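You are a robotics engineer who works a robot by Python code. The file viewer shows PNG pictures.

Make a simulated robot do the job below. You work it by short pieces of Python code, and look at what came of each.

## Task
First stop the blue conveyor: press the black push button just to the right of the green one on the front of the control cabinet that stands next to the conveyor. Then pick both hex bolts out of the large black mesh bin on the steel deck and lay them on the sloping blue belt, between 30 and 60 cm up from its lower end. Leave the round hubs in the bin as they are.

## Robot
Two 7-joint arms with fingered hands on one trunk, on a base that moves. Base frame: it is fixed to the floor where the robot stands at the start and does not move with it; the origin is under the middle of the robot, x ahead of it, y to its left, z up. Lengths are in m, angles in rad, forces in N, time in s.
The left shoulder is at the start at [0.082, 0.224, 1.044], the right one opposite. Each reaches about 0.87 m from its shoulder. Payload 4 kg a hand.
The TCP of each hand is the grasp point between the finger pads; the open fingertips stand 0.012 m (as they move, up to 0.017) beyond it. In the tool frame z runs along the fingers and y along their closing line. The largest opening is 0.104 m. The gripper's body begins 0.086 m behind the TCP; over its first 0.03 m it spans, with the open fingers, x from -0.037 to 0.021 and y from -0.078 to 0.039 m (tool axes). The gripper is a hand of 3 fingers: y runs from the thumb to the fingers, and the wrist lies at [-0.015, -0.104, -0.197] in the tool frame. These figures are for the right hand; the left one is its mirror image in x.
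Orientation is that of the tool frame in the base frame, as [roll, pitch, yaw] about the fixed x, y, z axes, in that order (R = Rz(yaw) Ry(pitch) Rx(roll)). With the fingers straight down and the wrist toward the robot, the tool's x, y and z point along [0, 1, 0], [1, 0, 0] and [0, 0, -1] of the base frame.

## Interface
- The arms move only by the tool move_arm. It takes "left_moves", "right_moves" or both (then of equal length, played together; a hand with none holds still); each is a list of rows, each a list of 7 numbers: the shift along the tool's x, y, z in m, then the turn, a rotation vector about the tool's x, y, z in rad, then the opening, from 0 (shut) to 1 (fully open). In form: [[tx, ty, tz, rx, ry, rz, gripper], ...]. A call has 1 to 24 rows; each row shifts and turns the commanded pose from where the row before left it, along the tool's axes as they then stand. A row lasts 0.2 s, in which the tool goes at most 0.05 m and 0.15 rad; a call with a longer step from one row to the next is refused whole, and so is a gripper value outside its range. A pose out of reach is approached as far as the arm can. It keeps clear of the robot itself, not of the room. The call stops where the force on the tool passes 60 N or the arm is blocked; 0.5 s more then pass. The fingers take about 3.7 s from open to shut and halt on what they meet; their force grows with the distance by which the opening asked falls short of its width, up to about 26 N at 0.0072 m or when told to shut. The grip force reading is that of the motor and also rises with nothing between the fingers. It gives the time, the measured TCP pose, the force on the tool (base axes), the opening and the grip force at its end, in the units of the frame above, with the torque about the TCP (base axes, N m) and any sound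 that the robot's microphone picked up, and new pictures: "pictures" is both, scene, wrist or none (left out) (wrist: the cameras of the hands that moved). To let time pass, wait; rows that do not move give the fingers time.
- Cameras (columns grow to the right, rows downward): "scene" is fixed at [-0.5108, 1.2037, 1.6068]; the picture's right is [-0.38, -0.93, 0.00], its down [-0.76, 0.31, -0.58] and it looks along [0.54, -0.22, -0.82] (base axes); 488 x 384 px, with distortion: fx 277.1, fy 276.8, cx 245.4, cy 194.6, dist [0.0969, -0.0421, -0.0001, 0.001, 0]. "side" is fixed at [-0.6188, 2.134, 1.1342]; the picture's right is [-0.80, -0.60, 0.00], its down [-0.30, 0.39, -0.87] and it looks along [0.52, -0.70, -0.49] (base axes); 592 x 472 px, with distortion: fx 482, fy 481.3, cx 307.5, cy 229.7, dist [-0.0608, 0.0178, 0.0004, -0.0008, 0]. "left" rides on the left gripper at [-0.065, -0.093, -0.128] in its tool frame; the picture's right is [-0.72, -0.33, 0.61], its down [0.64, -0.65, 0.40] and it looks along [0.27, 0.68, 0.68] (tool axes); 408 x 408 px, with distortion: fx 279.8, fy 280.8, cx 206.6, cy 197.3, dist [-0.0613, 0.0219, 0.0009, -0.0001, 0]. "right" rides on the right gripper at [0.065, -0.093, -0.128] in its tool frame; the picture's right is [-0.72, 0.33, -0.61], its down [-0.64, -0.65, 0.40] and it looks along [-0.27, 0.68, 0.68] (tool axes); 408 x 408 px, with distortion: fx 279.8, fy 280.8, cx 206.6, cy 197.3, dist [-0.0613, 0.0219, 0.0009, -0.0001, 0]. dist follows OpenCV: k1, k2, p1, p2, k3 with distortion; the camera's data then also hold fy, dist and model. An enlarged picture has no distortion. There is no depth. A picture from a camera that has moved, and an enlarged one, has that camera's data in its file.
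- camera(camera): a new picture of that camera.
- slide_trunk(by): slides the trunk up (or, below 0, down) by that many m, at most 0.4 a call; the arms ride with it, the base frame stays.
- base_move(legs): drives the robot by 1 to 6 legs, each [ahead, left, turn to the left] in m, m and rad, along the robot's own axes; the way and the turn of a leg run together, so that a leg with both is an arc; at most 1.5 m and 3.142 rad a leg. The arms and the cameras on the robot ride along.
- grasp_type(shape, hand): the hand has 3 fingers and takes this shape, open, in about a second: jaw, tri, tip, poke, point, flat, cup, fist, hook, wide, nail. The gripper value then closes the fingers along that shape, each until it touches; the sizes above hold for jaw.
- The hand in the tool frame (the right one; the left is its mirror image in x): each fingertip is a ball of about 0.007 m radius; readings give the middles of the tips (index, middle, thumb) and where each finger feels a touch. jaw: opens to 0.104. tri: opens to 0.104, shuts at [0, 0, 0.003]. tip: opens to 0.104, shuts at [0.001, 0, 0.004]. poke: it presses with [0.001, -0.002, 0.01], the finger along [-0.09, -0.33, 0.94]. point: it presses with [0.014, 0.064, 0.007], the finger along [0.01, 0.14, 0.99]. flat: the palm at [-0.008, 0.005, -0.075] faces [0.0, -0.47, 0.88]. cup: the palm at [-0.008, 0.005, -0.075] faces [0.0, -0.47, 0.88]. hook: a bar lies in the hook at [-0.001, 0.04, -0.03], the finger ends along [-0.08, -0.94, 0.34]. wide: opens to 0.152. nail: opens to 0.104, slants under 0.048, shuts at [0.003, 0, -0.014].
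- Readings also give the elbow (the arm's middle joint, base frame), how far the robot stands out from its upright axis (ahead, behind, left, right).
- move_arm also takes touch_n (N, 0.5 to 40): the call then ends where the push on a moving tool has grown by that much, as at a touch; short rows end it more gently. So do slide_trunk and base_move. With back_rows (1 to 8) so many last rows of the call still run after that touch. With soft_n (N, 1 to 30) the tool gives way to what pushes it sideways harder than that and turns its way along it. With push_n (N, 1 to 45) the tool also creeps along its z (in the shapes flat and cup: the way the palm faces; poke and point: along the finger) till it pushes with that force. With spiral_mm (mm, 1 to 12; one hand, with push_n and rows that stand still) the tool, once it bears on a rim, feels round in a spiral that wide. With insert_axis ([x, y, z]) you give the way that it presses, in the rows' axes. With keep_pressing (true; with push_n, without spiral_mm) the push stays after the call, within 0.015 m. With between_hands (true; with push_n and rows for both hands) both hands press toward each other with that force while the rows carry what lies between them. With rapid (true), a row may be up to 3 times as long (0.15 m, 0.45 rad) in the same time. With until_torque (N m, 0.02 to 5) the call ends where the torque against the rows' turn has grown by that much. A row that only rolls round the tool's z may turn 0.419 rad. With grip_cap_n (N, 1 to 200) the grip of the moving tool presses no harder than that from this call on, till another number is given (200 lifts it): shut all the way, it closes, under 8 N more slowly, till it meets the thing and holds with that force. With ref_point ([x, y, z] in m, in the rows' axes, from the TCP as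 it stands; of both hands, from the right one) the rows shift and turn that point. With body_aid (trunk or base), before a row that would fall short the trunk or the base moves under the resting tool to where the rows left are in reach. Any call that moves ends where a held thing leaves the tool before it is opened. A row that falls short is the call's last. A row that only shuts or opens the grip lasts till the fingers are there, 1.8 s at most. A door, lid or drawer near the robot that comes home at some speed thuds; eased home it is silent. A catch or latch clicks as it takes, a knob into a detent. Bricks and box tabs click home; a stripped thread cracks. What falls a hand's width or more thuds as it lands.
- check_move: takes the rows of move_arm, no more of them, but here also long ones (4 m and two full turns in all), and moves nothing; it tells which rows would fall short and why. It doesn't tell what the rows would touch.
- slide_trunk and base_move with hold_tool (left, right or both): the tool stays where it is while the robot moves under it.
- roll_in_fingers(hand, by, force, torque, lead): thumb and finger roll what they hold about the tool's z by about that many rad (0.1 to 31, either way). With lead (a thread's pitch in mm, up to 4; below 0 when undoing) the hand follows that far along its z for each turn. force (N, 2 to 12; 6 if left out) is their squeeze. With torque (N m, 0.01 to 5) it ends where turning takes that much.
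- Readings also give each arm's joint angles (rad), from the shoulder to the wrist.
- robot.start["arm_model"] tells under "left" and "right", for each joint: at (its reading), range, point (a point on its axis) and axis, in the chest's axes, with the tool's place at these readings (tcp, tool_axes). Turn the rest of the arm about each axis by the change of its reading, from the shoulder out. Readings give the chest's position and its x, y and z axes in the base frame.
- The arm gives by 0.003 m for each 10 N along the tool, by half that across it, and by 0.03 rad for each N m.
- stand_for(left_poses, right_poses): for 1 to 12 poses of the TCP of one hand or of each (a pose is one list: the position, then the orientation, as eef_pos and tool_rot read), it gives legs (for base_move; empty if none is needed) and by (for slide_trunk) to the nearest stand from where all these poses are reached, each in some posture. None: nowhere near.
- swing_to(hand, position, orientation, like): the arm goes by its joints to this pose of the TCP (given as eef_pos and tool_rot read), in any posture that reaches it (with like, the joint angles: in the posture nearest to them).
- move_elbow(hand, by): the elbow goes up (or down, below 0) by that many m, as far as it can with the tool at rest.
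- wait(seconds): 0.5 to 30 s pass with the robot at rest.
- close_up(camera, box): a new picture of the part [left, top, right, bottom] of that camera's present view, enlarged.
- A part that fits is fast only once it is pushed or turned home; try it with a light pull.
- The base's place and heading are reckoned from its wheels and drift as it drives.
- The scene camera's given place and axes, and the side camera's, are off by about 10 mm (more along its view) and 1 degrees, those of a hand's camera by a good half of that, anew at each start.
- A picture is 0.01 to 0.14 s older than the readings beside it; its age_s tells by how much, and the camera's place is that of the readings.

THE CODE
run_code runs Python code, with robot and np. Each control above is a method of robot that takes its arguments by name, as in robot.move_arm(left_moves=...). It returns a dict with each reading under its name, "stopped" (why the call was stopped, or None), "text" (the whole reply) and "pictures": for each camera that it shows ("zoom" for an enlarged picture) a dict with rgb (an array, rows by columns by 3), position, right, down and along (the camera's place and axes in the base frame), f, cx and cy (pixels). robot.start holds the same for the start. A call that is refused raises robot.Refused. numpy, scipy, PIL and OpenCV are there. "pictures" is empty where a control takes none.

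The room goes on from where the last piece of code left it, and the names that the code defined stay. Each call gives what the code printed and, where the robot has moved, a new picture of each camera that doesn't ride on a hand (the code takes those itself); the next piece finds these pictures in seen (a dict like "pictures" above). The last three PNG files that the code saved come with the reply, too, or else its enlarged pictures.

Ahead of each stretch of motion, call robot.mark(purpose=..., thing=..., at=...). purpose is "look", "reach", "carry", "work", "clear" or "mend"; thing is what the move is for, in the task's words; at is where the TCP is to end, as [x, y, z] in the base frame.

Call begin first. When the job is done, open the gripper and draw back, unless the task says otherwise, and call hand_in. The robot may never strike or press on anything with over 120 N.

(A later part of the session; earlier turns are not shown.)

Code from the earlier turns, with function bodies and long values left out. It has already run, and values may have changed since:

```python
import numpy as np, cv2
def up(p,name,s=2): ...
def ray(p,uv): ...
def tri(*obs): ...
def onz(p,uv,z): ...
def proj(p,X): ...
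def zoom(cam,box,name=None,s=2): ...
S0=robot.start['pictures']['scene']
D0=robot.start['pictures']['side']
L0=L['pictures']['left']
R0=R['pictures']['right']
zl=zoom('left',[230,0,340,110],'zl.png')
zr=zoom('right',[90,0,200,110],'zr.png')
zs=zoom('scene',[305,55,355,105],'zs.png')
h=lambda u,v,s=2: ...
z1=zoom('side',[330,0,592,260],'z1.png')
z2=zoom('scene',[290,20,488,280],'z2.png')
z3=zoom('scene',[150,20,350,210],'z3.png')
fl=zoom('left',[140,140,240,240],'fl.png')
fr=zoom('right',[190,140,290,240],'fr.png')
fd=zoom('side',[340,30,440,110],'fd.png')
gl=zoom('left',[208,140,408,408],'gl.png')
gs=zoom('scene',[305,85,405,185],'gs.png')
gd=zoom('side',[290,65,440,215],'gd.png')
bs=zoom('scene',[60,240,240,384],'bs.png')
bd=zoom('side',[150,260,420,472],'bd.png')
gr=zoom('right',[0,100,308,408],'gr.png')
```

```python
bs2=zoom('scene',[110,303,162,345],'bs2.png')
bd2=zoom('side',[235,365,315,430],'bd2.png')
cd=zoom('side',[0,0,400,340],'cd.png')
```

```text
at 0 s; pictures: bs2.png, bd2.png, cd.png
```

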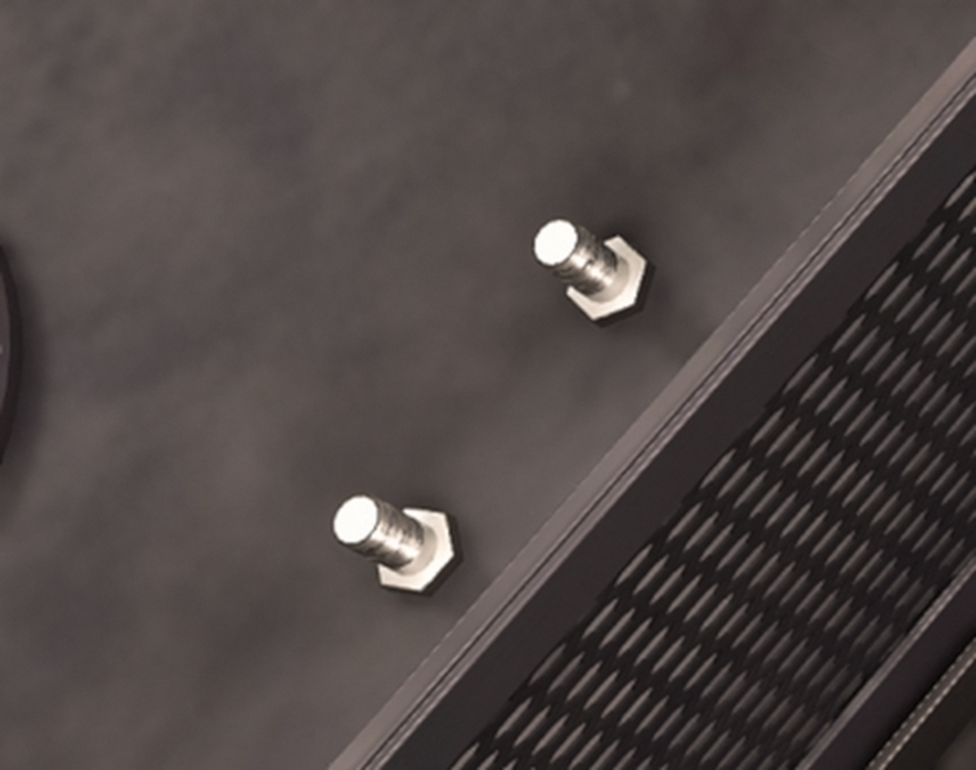

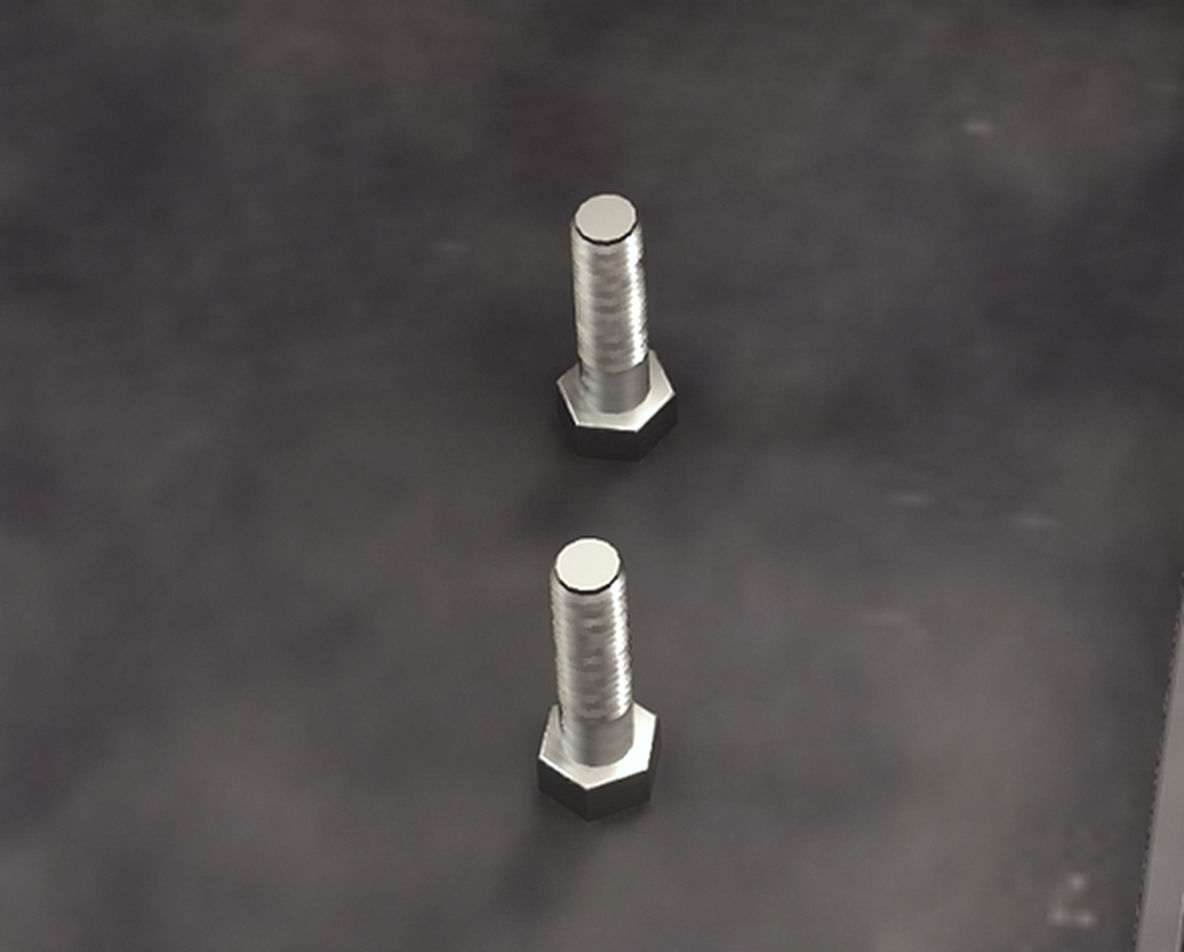

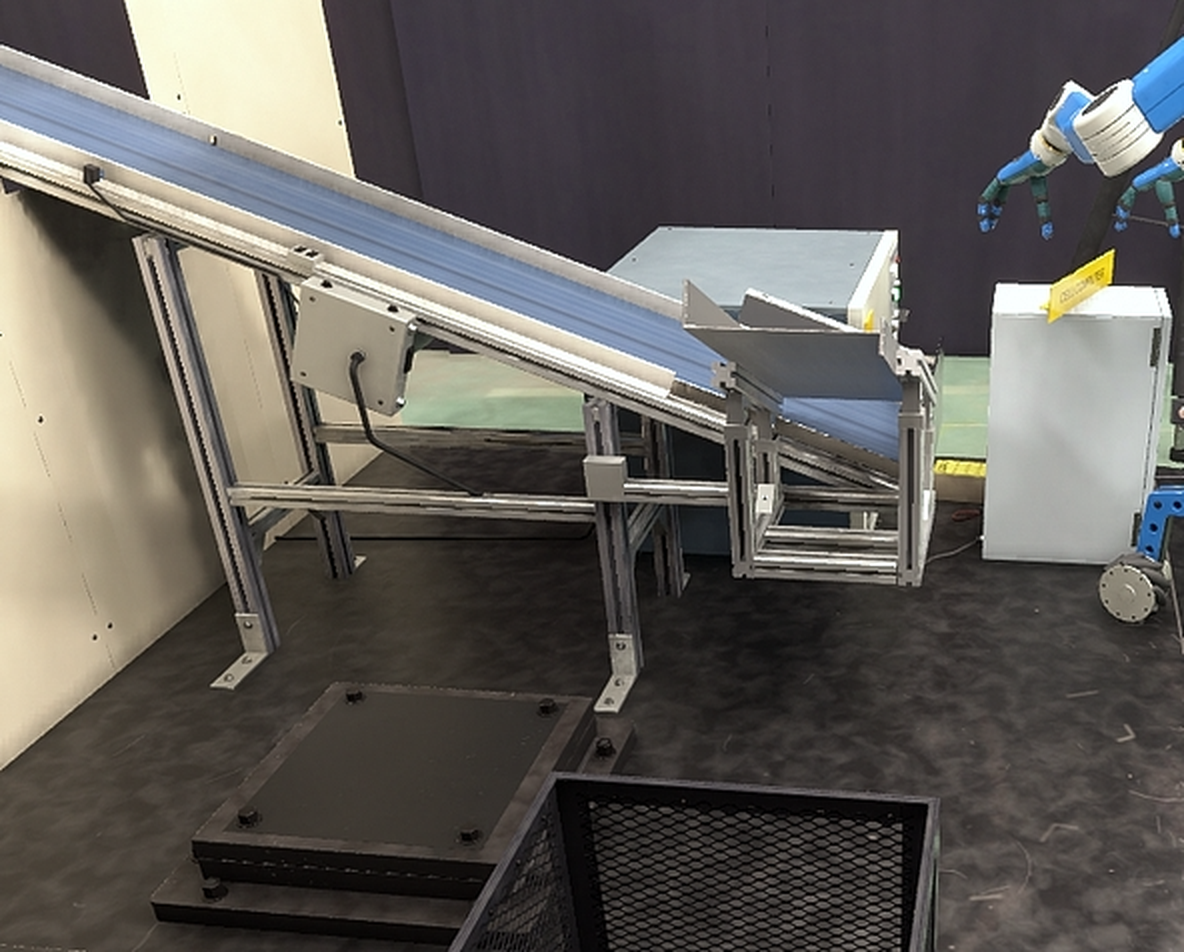

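```python
from scipy.spatial.transform import Rotation as Rot
from scipy.optimize import least_squares
def RT(r,hand): return Rot.from_euler('xyz',r[hand+'_tool_rot']).as_matrix(), np.array(r[hand+'_eef_pos'],float)
for p in [S0,zs,z2,z3,gs,bs,bs2]: p['cam']='scene'
for p in [D0,z1,fd,gd,bd,bd2,cd]: p['cam']='side'
for p in [L0,zl,fl,gl]: p['cam']='left'
for p in [R0,zr,fr,gr]: p['cam']='right'
def zoom(cam,box,name=None,s=2):
    p=robot.close_up(camera=cam,box=[int(x) for x in box])['pictures']['zoom'];p['cam']=cam
    if name: up(p,name,s)
    return p
def shot(cam,name=None,s=2):
    p=robot.camera(camera=cam)['pictures'][cam];p['cam']=cam
    if name: up(p,name,s)
    return p
F={
'stop':[(zl,420,343),(zr,531,178),(zs,535,290)],
'reset':[(zl,410,715),(zr,175,218),(zs,432,484)],
'plate br':[(zl,565,513),(zr,461,485)],
'blue tr':[(zl,586,628),(zr,361,541),(zs,463,518)],
'start':[(zl,303,557),(zs,462,361)],
'alarm':[(zl,314,186),(zs,549,178)],
'plate tl':[(zl,48,432),(zs,444,214)],
'plate bl':[(zr,0,217),(zs,359,577),(L0,562,238)],
'screw r':[(zl,82,13),(zs,475,12),(gd,243,94)],
'screw m':[(L0,346,234),(zs,180,285),(gd,204,167)],
'screw l':[(z3,645,294),(gd,156,254)],
'cab trf':[(zs,614,27),(gd,308,90)],
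'cab trb':[(z3,600,59),(cd,659,227),(L0,277,65)],
'pc nl':[(gs,317,190),(gd,527,280),(gl,279,502)],
'pc fl':[(gl,501,41),(gd,536,211)],
'pc nr':[(gs,694,348),(gd,940,289)],
'pc fr':[(gs,789,213),(gd,921,220)],
'pc bnl':[(gs,197,594),(gd,504,843)],
'sign ll':[(gs,396,278),(gd,656,301)],
'sign base':[(gl,522,577),(fd,377,907)],
'pink':[(gs,895,353),(gd,967,509),(gr,405,775)],
'deck corner':[(gs,831,474),(gr,268,793),(gd,972,637)],
'ball':[(gs,648,610),(gd,1019,527)],
'base screw':[(gs,690,694),(gd,1106,565)],
'boltA':[(bs2,555,243),(bd2,606,217)],
'boltB':[(bs2,356,520),(bd2,589,564)],
'bin fl':[(bs,290,57),(bd,200,79)],
'bin fr':[(bs,592,322),(bd,812,121)],
'hub':[(bs,164,452),(bd,202,728)],
'pb1':[(z3,97,565),(cd,352,692)],
'pb2':[(z3,221,646),(cd,546,704)],
'pb3':[(z3,261,694),(cd,603,744)],
'chute1':[(z3,215,467),(cd,688,281)],
'chute2':[(z3,210,513),(cd,683,327)],
}
def tips(r,hand):
    Rm,t=RT(r,hand);return [t+Rm@np.array(x) for x in r[hand+'_fingertips']]
tl=tips(robot.start,'left');tr=tips(robot.start,'right')
K=[(tl[0],fl,422,353,1.5),(tl[1],fl,303,468,1.2),(tr[0],fr,222,404,1.5),(tr[1],fr,343,522,1.2),
(tl[1],fd,149,564,.4),(tl[0],fd,175,555,.4),(tl[2],fd,413,593,.4),(tr[0],fd,716,563,.4),(tr[1],fd,733,559,.4),(tr[2],fd,955,592,.4),
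(tl[1],zs,643,428,.4),(tl[0],zs,685,418,.4),(tl[2],gl,303,610,3),(tr[2],gr,412,675,3)]
cams=['scene','side','left','right']
def corr(p,c=None):
    if c is None: c=CAL[p['cam']]
    M=np.stack([p['right'],p['down'],p['along']],1)
    q=dict(p);q['position']=p['position']+M@c[:3]
    M2=M@Rot.from_rotvec(c[3:]).as_matrix()
    q['right'],q['down'],q['along']=M2.T
    return q
f0={'scene':277,'side':482,'left':280,'right':280}
def solve(F,K):
    names=list(F)
    X0=np.concatenate([np.zeros(24)]+[tri(*[(p,h(u,v)) for p,u,v in F[n]])[0] for n in names])
    def res(x,verb=False):
        C={c:x[6*i:6*i+6] for i,c in enumerate(cams)};out=[]
        for c in cams:
            s=1 if c in('scene','side') else .55
            out+=list(C[c]/(s*np.array([.007,.007,.012,.012,.012,.012])))
        for i,n in enumerate(names):
            X=x[24+3*i:27+3*i];e=[]
            for p,u,v in F[n]:
                e+=list((proj(corr(p,C[p['cam']]),X)-h(u,v))*f0[p['cam']]/p['f'])
            if verb: print(n,X.round(4),np.round(e,1))
            out+=list(np.array(e)/.3)
        for X,p,u,v,s in K:
            e=(proj(corr(p,C[p['cam']]),X)-h(u,v))*f0[p['cam']]/p['f']
            if verb: print('K',p['cam'],e.round(1))
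            out+=list(e/s)
        return np.array(out)
    s=least_squares(res,X0,loss='soft_l1',f_scale=2,x_scale=.01)
    res(s.x,True)
    return {c:s.x[6*i:6*i+6] for i,c in enumerate(cams)},{n:s.x[24+3*i:27+3*i] for i,n in enumerate(names)}
CAL,P=solve(F,K)
for c in CAL: print(c,CAL[c].round(4))
def T(*obs): return tri(*[(corr(p),h(u,v)) for p,u,v in obs])
def Z(p,u,v,z): return onz(corr(p),h(u,v),z)
```

```text
stop [ 0.986  -0.1112  0.4226] [ 0.1 -0.   0.  -0.1 -0.2  0.1]
reset [ 0.9482 -0.05    0.3597] [-0.2 -0.4 -0.3  0.2  0.1  0.2]
plate br [ 1.0118 -0.1338  0.3228] [-0.1 -0.1 -0.1  0.1]
blue tr [ 1.0015 -0.1205  0.2893] [ 0.   0.1  0.1 -0.1  0.2  0.1]
start [ 0.9478 -0.0482  0.4255] [ 0.  0. -0. -0.]
alarm [ 0.989  -0.1068  0.4774] [-0. -0. -0.  0.]
plate tl [ 0.9418 -0.0132  0.5086] [-0.  -0.  -0.   0.1]
plate bl [ 0.9424 -0.0132  0.3264] [ 0.3 -0.2 -0.1 -0.2  0.2  0.4]
screw r [ 1.0541 -0.0961  0.5252] [-0.  -0.   0.  -0.   0.   0.1]
screw m [0.9216 0.1346 0.5245] [-0.   0.   0.1 -0.1  0.   0.1]
screw l [0.7892 0.3663 0.5251] [-0. -0.  0.  0.]
cab trf [ 1.0189 -0.1473  0.5244] [-0. -0.  0.  0.]
cab trb [1.4644 0.1059 0.5233] [-0.1  0.   0.1  0.  -0.  -0. ]
pc nl [0.5833 0.1729 0.4947] [-0.  -0.3 -0.2  0.   0.1  0. ]
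pc fl [0.6756 0.0103 0.499 ] [-0.  -0.   0.1  0.1]
pc nr [0.3124 0.0239 0.4981] [ 0.1  0.1 -0.1 -0. ]
pc fr [ 0.4055 -0.137   0.5011] [-0.  -0.1  0.1  0. ]
pc bnl [0.5793 0.1775 0.0207] [ 0.   0.1 -0.  -0. ]
sign ll [0.4644 0.1816 0.5002] [-0.1 -0.1  0.1  0. ]
sign base [0.5249 0.1117 0.5002] [ 0.  0. -0. -0.]
pink [ 0.5139 -0.5541  0.1148] [-0.2  0.2  0.  -0.1  0.   0. ]
deck corner [ 0.475  -0.5055  0.005 ] [ 0.2  0.  -0.   0.1 -0.4  0. ]
ball [0.2013 0.087  0.3533] [-0. -0.  0.  0.]
base screw [0.1257 0.1038 0.3458] [ 0.  0. -0. -0.]
boltA [-0.0603  1.5293  0.2548] [ 0.   0.1 -0.  -0. ]
boltB [-0.1038  1.5848  0.2544] [ 0.1  0.1 -0.1 -0. ]
bin fl [0.1885 1.5327 0.4556] [-0. -0.  0.  0.]
bin fr [-0.1114  1.3588  0.4547] [-0.1 -0.1  0.   0. ]
hub [-0.0074  1.7353  0.2616] [-0.1 -0.1  0.1  0. ]
pb1 [0.9841 1.278  0.119 ] [-0. -0.  0.  0.]
pb2 [0.7264 1.1294 0.119 ] [-0. -0.  0.  0.]
pb3 [0.6538 1.0939 0.0585] [-0.1 -0.1  0.1  0. ]
chute1 [0.4079 1.0969 0.7714] [ 0.5  0.6 -0.3 -0.3]
chute2 [0.3993 1.1167 0.7254] [-0.2 -0.2  0.1  0.1]
K left [-0.3  0.6]
K left [0.1 0.6]
K right [-1.2  0.4]
K right [0.5 0. ]
K side [0.3 0. ]
K side [ 0.2 -0.2]
K side [ 0.3 -0.1]
K side [0.1 0.2]
K side [-0.  -0.1]
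K side [-0.1  0. ]
K scene [0.2 0. ]
K scene [ 0.2 -0.2]
K left [-1.5 -4.6]
K right [-0.3 -2.6]
scene [ 0.0124 -0.0002  0.0038 -0.0044 -0.0006  0.0187]
side [ 0.0022 -0.0045  0.0037 -0.0064 -0.0069  0.0055]
left [-0.0004  0.0031 -0.0073  0.001   0.0036 -0.0037]
right [ 0.0022 -0.0032 -0.0002 -0.0065  0.0083  0.0027]
at 0 s; pictures: none, as the robot has not moved
```

```python
TH=np.radians(29.8)
RM=Rot.from_euler('z',TH).as_matrix()
room=lambda X:(RM.T@np.array(X,float)).round(4)
base=lambda X:RM@np.array(X,float)
for n in P: print(n,room(P[n]))
print('wheel FL',room(T((z2,518,516),(z1,402,774))[0]),T((z2,518,516),(z1,402,774)))
print('wheel RL',room(T((z2,665,708),(z1,772,893))[0]),T((z2,665,708),(z1,772,893)))
print('handle',room(T((bs,746,405),(bd,890,451))[0]),room(T((bs,868,514),(bd,1128,468))[0]))
print('deck top corner',room(T((bs,690,422),(bd,848,488))[0]))
print('bin floor corner',room(T((bs,388,166),(bd,250,405))[0]))
print('headA',room(T((bs2,597,320),(bd2,577,426))[0]),T((bs2,597,320),(bd2,577,426))[1])
print('headB',room(T((bs2,422,590),(bd2,589,787))[0]),T((bs2,422,590),(bd2,589,787))[1])
s1=zoom('scene',[60,0,320,205],'s1.png',3)
s2=zoom('scene',[0,190,280,384],'s2.png',3)
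s3=zoom('side',[300,200,592,472],'s3.png',2)
```

```text
stop [ 0.8004 -0.5865  0.4226]
reset [ 0.7979 -0.5146  0.3597]
plate br [ 0.8115 -0.619   0.3228]
blue tr [ 0.8092 -0.6023  0.2893]
start [ 0.7985 -0.5129  0.4255]
alarm [ 0.8052 -0.5842  0.4774]
plate tl [ 0.8107 -0.4795  0.5086]
plate bl [ 0.8112 -0.4798  0.3264]
screw r [ 0.867  -0.6073  0.5252]
screw m [ 0.8666 -0.3412  0.5245]
screw l [ 0.8669 -0.0743  0.5251]
cab trf [ 0.811  -0.6342  0.5244]
cab trb [ 1.3233 -0.6359  0.5233]
pc nl [ 0.5921 -0.1398  0.4947]
pc fl [ 0.5914 -0.3268  0.499 ]
pc nr [ 0.283  -0.1345  0.4981]
pc fr [ 0.2838 -0.3204  0.5011]
pc bnl [ 0.5909 -0.1339  0.0207]
sign ll [ 0.4932 -0.0732  0.5002]
sign base [ 0.511  -0.164   0.5002]
pink [ 0.1705 -0.7362  0.1148]
deck corner [ 0.161  -0.6747  0.005 ]
ball [ 0.2179 -0.0245  0.3533]
base screw [0.1607 0.0276 0.3458]
boltA [0.7077 1.357  0.2548]
boltB [0.6975 1.4268 0.2544]
bin fl [0.9253 1.2363 0.4556]
bin fr [0.5786 1.2345 0.4547]
hub [0.856  1.5095 0.2616]
pb1 [1.4891 0.6199 0.119 ]
pb2 [1.1917 0.6191 0.119 ]
pb3 [1.111  0.6244 0.0585]
chute1 [0.8991 0.7492 0.7714]
chute2 [0.9015 0.7706 0.7254]
wheel FL [0.3324 0.0991 0.0812] (array([0.2392, 0.2512, 0.0812]), [0.0005, 0.0005])
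wheel RL [-0.0956  0.3208  0.0607] (array([-0.2424,  0.2309,  0.0607]), [0.0012, 0.0012])
handle [0.5262 1.1884 0.1669] [0.3806 1.1911 0.1738]
deck top corner [0.552  1.2294 0.1748]
bin floor corner [0.9253 1.2393 0.2109]
headA [0.7092 1.3643 0.2098] [0.0045, 0.0045]
headB [0.6958 1.4316 0.206 ] [0.003, 0.003]
at 0 s; pictures: s1.png, s2.png, s3.png
```

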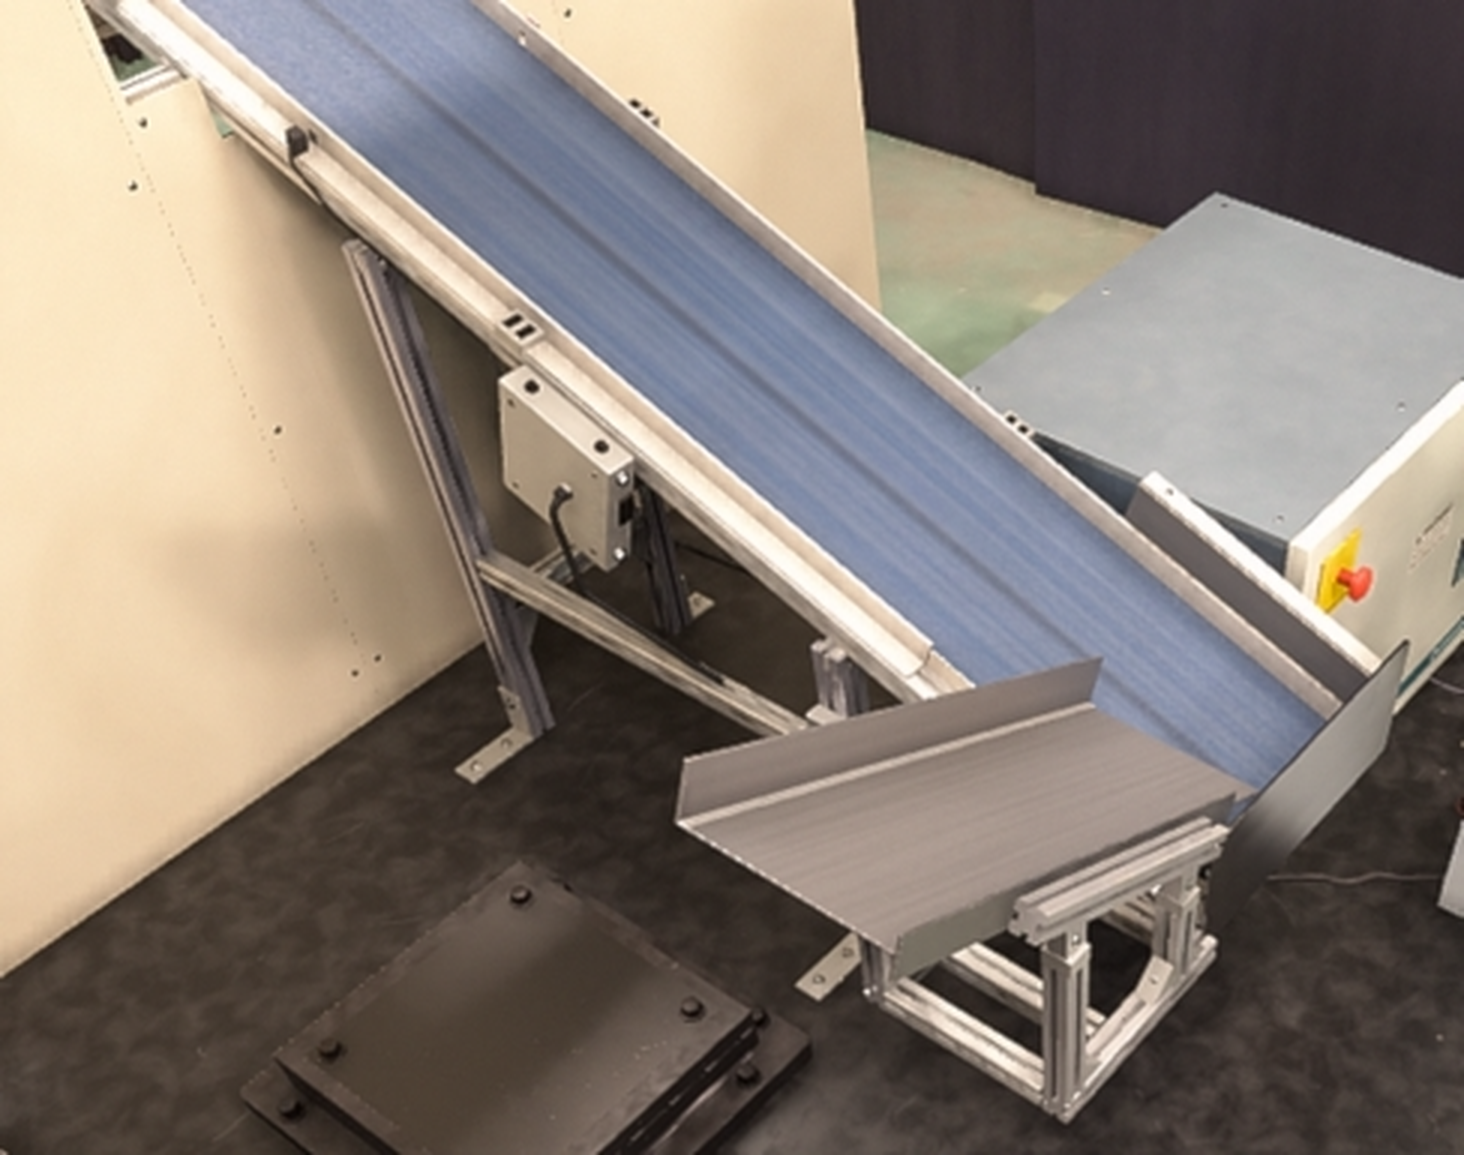

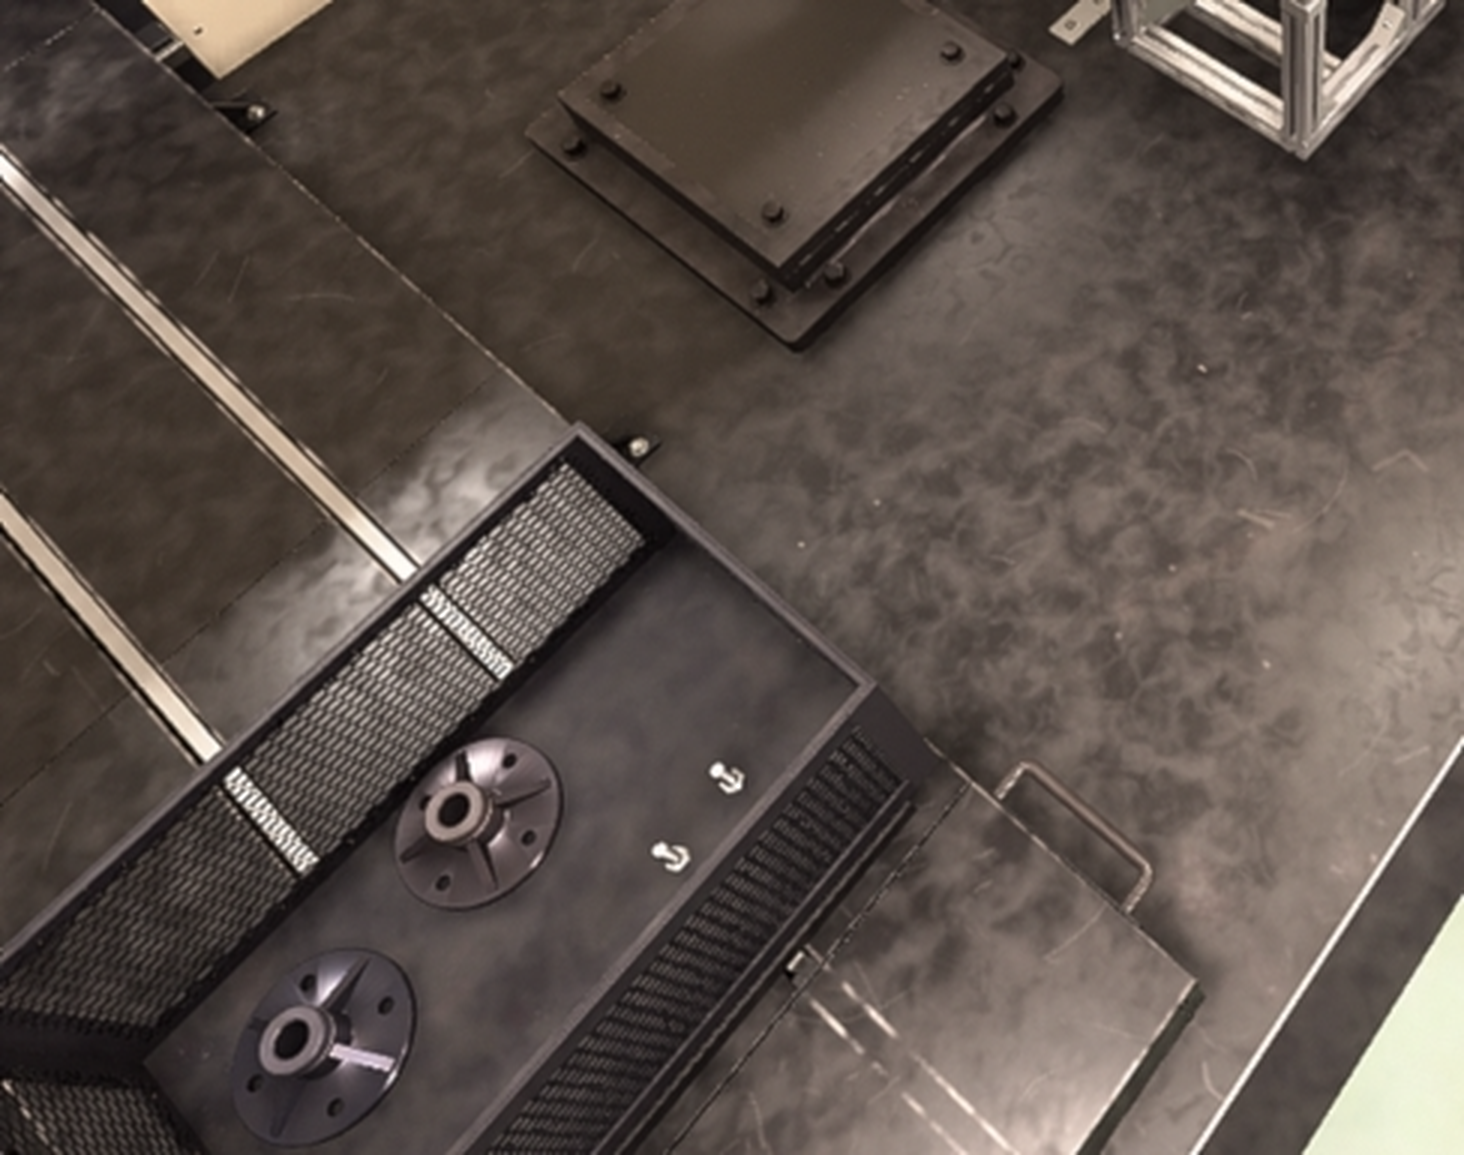

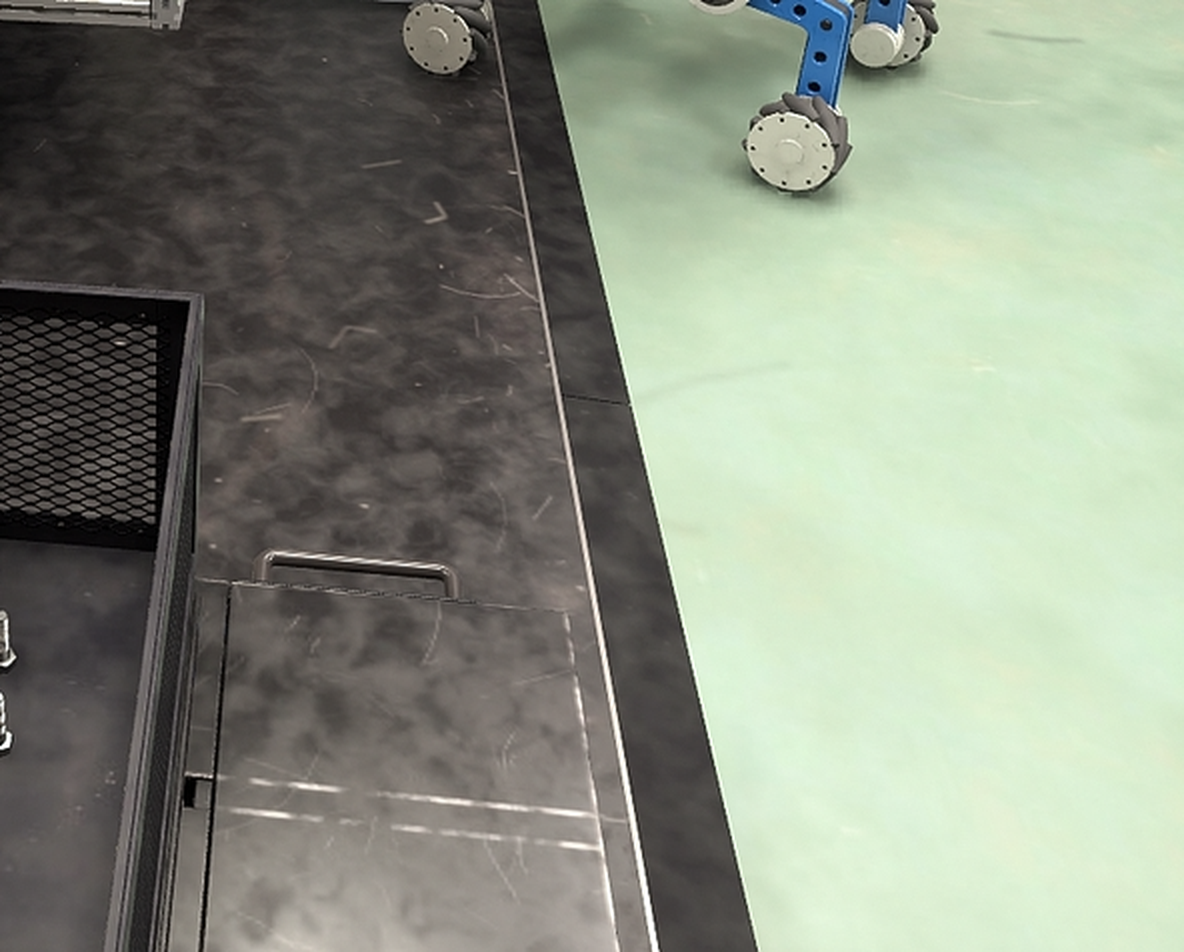

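```python
def T3(a,b): 
    X,e=tri((corr(a[0]),h(a[1],a[2],3)),(corr(b[0]),h(b[1],b[2])));return room(X),e[0]
def onroom(p,u,v,ax,val,s=2):
    o,d=ray(corr(p),h(u,v,s));o=RM.T@o;d=RM.T@d
    return (o+d*(val-o[ax])/d[ax]).round(4)
print('near rail end top',T3((s1,932,643),(cd,675,372)))
print('far sensor',T3((s1,522,38),(cd,213,140)))
print('near sensor',T3((s1,295,137),(cd,91,172)))
print('bracket',T3((s1,518,326),(cd,305,251)))
print('far guard top',T3((s1,1153,472),(cd,750,289)))
print('chute near-right top',T3((s1,897,938),(cd,885,318)))
print('frame bottom corner',T3((s1,1065,1122),(cd,921,585)))
print('deck corner',onroom(s2,1197,982,2,.175,3),onroom(s3,567,612,2,.175))
print('plate corners',onroom(s2,797,343,2,.045,3),onroom(s2,1060,83,2,.045,3))
print('floor edge',onroom(s3,563,395,2,.02),onroom(s3,630,403,2,0.0))
c1=zoom('side',[200,90,330,200],'c1.png')
c2=zoom('scene',[230,80,330,180],'c2.png')
c3=zoom('left',[0,240,250,408],'c3.png')
```

```text
near rail end top (array([1.0462, 0.3086, 0.5202]), 0.0002)
far sensor (array([1.8849, 0.0123, 0.7919]), 0.0001)
near sensor (array([1.8835, 0.3321, 0.7987]), 0.0015)
bracket (array([1.5801, 0.3308, 0.6914]), 0.0001)
far guard top (array([ 0.9976, -0.0171,  0.5609]), 0.0008)
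chute near-right top (array([0.6793, 0.7691, 0.7419]), 0.0006)
frame bottom corner (array([0.6506, 0.6061, 0.3389]), 0.0019)
deck corner [0.2961 1.2292 0.175 ] [0.2947 1.2291 0.175 ]
plate corners [1.0837 1.0027 0.045 ] [1.0921 0.5412 0.045 ]
floor edge [0.2285 0.7796 0.02  ] [0.1547 0.7599 0.    ]
at 0 s; pictures: c1.png, c2.png, c3.png
```

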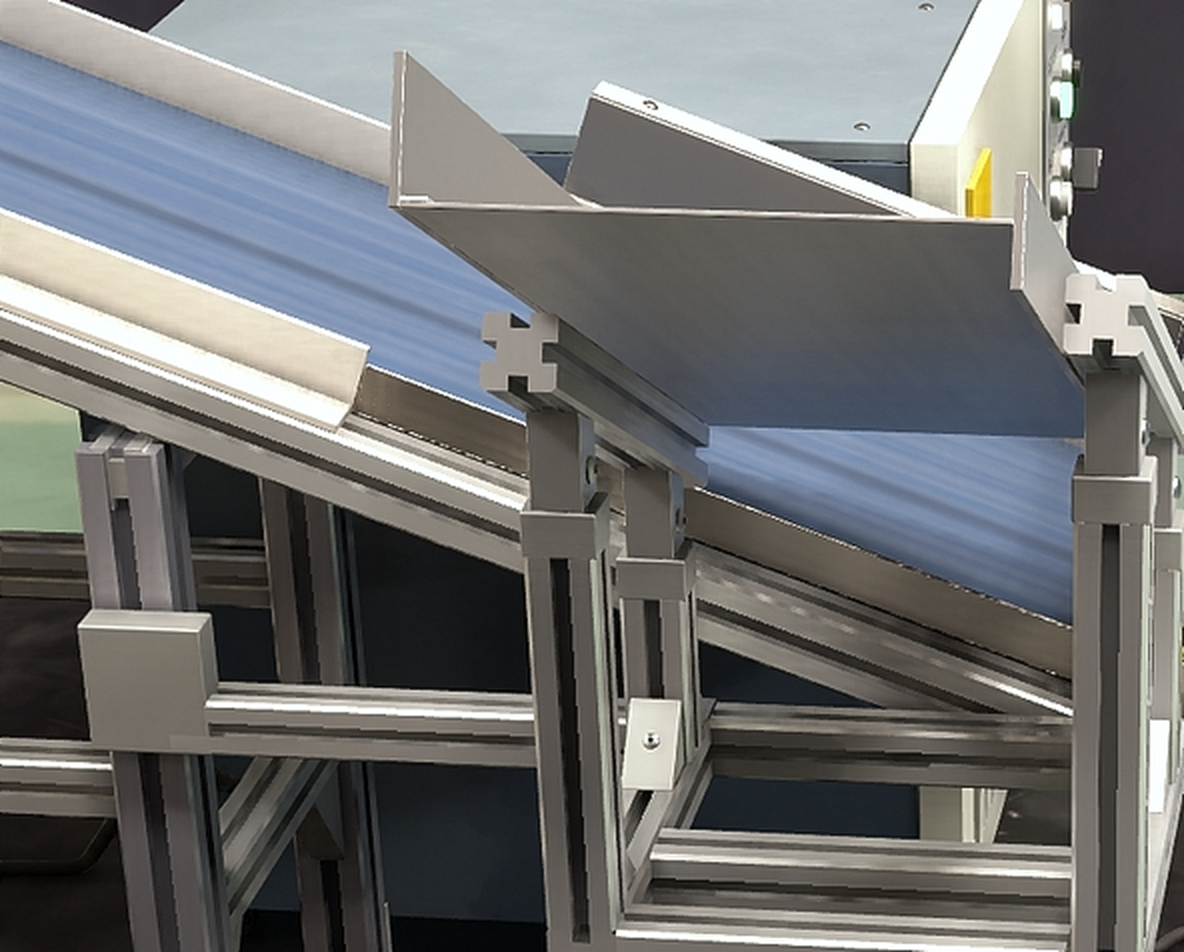

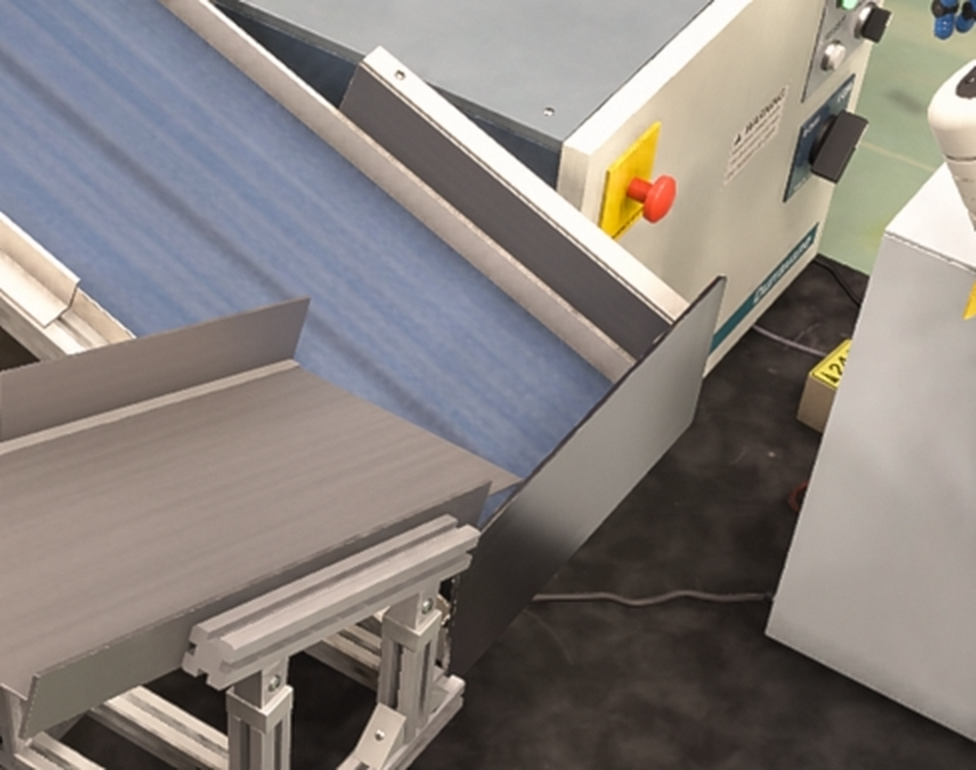

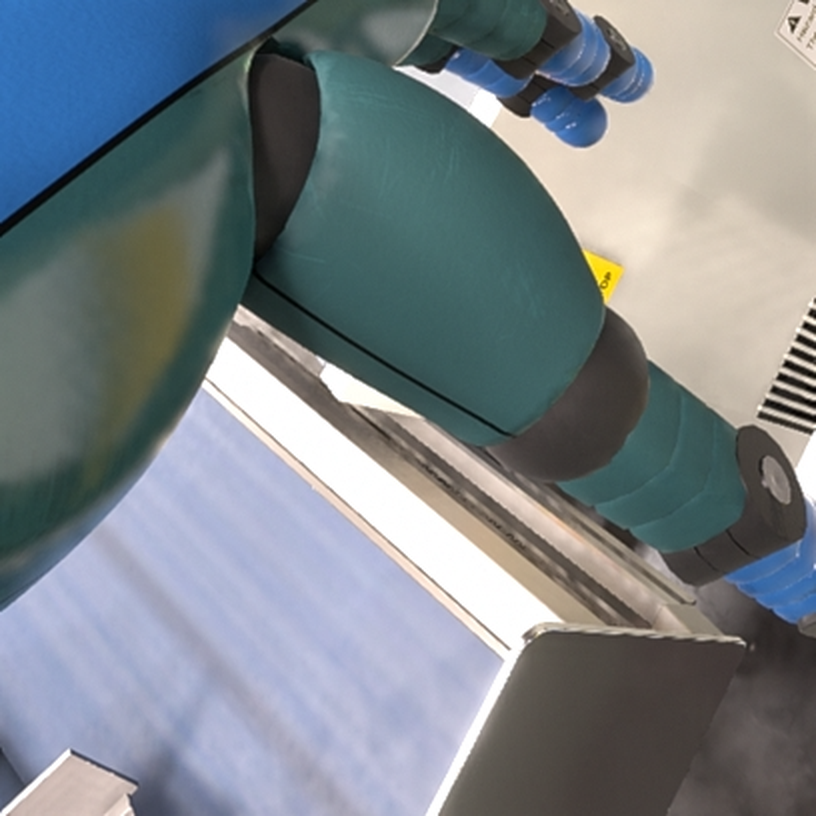

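```python
X,e=T((c2,722,278),(c3,535,627),(gd,413,333));print('end plate top far',room(X),e)
X,e=T((c2,693,422),(c3,745,640));print('end plate bot far',room(X),e)
X,e=T((c2,308,298),(c3,72,751));print('?',room(X),e)
X,e=T((c2,399,75),(c1,650,105));print('guard screw',room(X),e)
print('chute low far top',onroom(c2,308,298,0,0.90),onroom(c2,295,362,0,0.90))
# far belt edge: intersect planes from two cameras
def plane(p,a,b,s):
    o,d1=ray(corr(p),h(*a,s));_,d2=ray(corr(p),h(*b,s));n=np.cross(RM.T@d1,RM.T@d2);n/=np.linalg.norm(n);return n,n@(RM.T@o)
def line(p1,p2,us):
    for u in us:
        print(np.linalg.solve(np.array([p1[0],p2[0],[1,0,0]]),[p1[1],p2[1],u]).round(4))
print('far belt edge');line(plane(c2,(160,0),(613,383),2),plane(c1,(0,41),(387,184),2),[.65,.9,1.1,1.3])
print('far rail top');line(plane(c2,(211,0),(636,360),2),plane(c1,(55,0),(388,127),2),[.65,.9,1.1,1.3])
print('dark streak');line(plane(c2,(10,58),(280,292),2),plane(c1,(0,153),(480,338),2),[.65,.9,1.1,1.3])
AM=robot.start['arm_model']
def fk(hand,q):
    m=AM[hand];Rc=np.eye(3);tc=np.zeros(3);pts=[]
    for i in range(7):
        p=np.array(m['point'][i]);ax=np.array(m['axis'][i]);pts.append(Rc@p+tc)
        Ri=Rot.from_rotvec(ax/np.linalg.norm(ax)*(q[i]-m['at'][i])).as_matrix()
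        tc=tc+Rc@(p-Ri@p);Rc=Rc@Ri
    return Rc@np.array(m['tcp'])+tc,Rc@np.array(m['tool_axes']).T,np.array(pts)
for hand in ['left','right']:
    t,Rr,pts=fk(hand,robot.start[hand+'_joint angles'])
    C=np.array(robot.start['chest axes']).T;c=np.array(robot.start['chest position'])
    print(C@t+c,(C@Rr).round(3));print((pts@C.T+c).round(3)); print('tool frame pts',((pts-t)@Rr).round(3))
```

```text
end plate top far [ 0.6709 -0.0282  0.483 ] [0.0021, 0.0011, 0.0019]
end plate bot far [ 0.6693 -0.0258  0.3338] [0.0009, 0.0009]
? [0.9028 0.2068 0.503 ] [0.0005, 0.0005]
guard screw [ 0.9701 -0.008   0.5512] [0.0, 0.0]
chute low far top [0.9    0.2111 0.5079] [0.9    0.2264 0.4555]
far belt edge
[0.65   0.0234 0.355 ]
[0.9    0.0181 0.4394]
[1.1    0.0139 0.507 ]
[1.3    0.0097 0.5745]
far rail top
[0.65   0.0065 0.3751]
[0.9    0.0042 0.4635]
[1.1    0.0023 0.5343]
[1.300e+00 4.000e-04 6.051e-01]
dark streak
[0.65   0.1682 0.3411]
[0.9    0.1649 0.4308]
[1.1    0.1623 0.5026]
[1.3    0.1596 0.5743]
[0.57630501 0.12296525 0.62621107] [[-0.     1.    -0.006]
 [ 1.     0.    -0.011]
 [-0.012 -0.006 -1.   ]]
[[0.069 0.156 1.041]
 [0.081 0.225 1.045]
 [0.132 0.28  0.986]
 [0.271 0.389 0.844]
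 [0.348 0.319 0.825]
 [0.473 0.14  0.824]
 [0.506 0.14  0.78 ]]
tool frame pts [[ 0.028 -0.509 -0.413]
 [ 0.097 -0.497 -0.417]
 [ 0.153 -0.446 -0.359]
 [ 0.264 -0.307 -0.219]
 [ 0.194 -0.229 -0.2  ]
 [ 0.015 -0.104 -0.197]
 [ 0.015 -0.071 -0.153]]
[ 0.53121032 -0.29793889  0.56103687] [[-0.     1.    -0.007]
 [ 1.     0.    -0.011]
 [-0.011 -0.007 -1.   ]]
[[ 0.069 -0.154  1.041]
 [ 0.073 -0.224  1.042]
 [ 0.089 -0.298  0.982]
 [ 0.151 -0.456  0.834]
 [ 0.246 -0.424  0.796]
 [ 0.428 -0.311  0.759]
 [ 0.461 -0.311  0.715]]
tool frame pts [[ 0.139 -0.465 -0.479]
 [ 0.069 -0.461 -0.478]
 [-0.004 -0.445 -0.418]
 [-0.161 -0.382 -0.268]
 [-0.128 -0.287 -0.232]
 [-0.015 -0.104 -0.197]
 [-0.015 -0.071 -0.153]]
at 0 s; pictures: none, as the robot has not moved
```

```python
print('stripe rear end',T((z2,862,323),(z1,771,168)))
print('stripe front',T((z2,781,253),(z1,622,156)))
print('estop',T((z2,723,432),(z1,612,533)))
print('ball2',T((z2,740,417),(z1,613,521)))
print('ball3',T((z2,748,567),(z1,765,622)))
print('ball4',T((z2,859,564),(z1,870,584)))
print('hipF',T((z2,597,513),(z1,531,674)),'hipR',T((z2,665,597),(z1,693,716)))
print('knee F',T((gs,473,721),(gd,906,719)))
print('tripod leg');
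p1=plane(z2,(713,352),(783,225),2);p2=plane(z1,(472,592),(498,230),2)
for z in [0,.3,.6,.9,1.2]: print(np.linalg.solve(np.array([p1[0],p2[0],[0,0,1]]),[p1[1],p2[1],z]).round(3))
q=np.array(AM['right']['at']);
for e in [0.035,.2,.4,.6,.8,1.0]:
    q[3]=e;t,Rr,pts=fk('right',q);print(e,np.linalg.norm(pts[5]-pts[1]))
t1=zoom('side',[400,0,592,170],'t1.png')
t2=zoom('scene',[370,0,488,170],'t2.png')
def frame(z,y):
    z=np.array(z,float);z/=np.linalg.norm(z);y=np.array(y,float);y-=z*(y@z);y/=np.linalg.norm(y);return np.stack([np.cross(y,z),y,z],1)
eul=lambda M:Rot.from_matrix(M).as_euler('xyz')
for z,y in [((1,0,0),(0,0,1)),((1,0,-.5),(0,0,1)),((1,0,0),(0,-1,0)),((1,0,0),(0,-1,-1))]:
    M=RM@frame(z,y)
    r=robot.stand_for(right_poses=[list(P['stop'])+list(eul(M))]);print(z,y,r['text'])
```

```text
stripe rear end (array([-0.06  ,  0.1538,  0.851 ]), [0.0009, 0.0009])
stripe front (array([0.1004, 0.1404, 0.8467]), [0.0046, 0.0046])
estop (array([ 0.1147, -0.0525,  0.3543]), [0.0008, 0.0008])
ball2 (array([ 0.1361, -0.1151,  0.3485]), [0.0, 0.0])
ball3 (array([-0.1395,  0.1058,  0.3414]), [0.0004, 0.0004])
ball4 (array([-0.2127, -0.0634,  0.3528]), [0.001, 0.001])
hipF (array([0.1005, 0.2086, 0.248 ]), [0.0009, 0.0009]) hipR (array([-0.1041,  0.2084,  0.2474]), [0.0009, 0.0009])
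knee F (array([0.2355, 0.1734, 0.2213]), [0.0001, 0.0001])
tripod leg
[ 0.171 -0.703  0.   ]
[ 0.181 -0.733  0.3  ]
[ 0.191 -0.763  0.6  ]
[ 0.201 -0.793  0.9  ]
[ 0.211 -0.823  1.2  ]
0.035 0.6409167493067498
0.2 0.6427583648388953
0.4 0.639129859160985
0.6 0.629115379240729
0.8 0.6128149864532033
1.0 0.5903915489385968
(1, 0, 0) (0, 0, 1) legs: [[0.225, -0.3, 0.0], [0.0, 0.0, 1.047]]
by: -0.4
(1, 0, -0.5) (0, 0, 1) legs: [[0.15, -0.15, 0.0], [0.0, 0.0, 0.524]]
by: -0.4
solution.py:74: UserWarning: Gimbal lock detected. Setting third angle to zero since it is not possible to uniquely determine all angles.
(1, 0, 0) (0, -1, 0) legs: [[0.15, -0.15, 0.0], [0.0, 0.0, 0.524]]
by: -0.4
(1, 0, 0) (0, -1, -1) legs: [[0.15, -0.15, 0.0], [0.0, 0.0, 0.524]]
by: -0.4
at 0 s; pictures: scene, side, t1.png, t2.png
```

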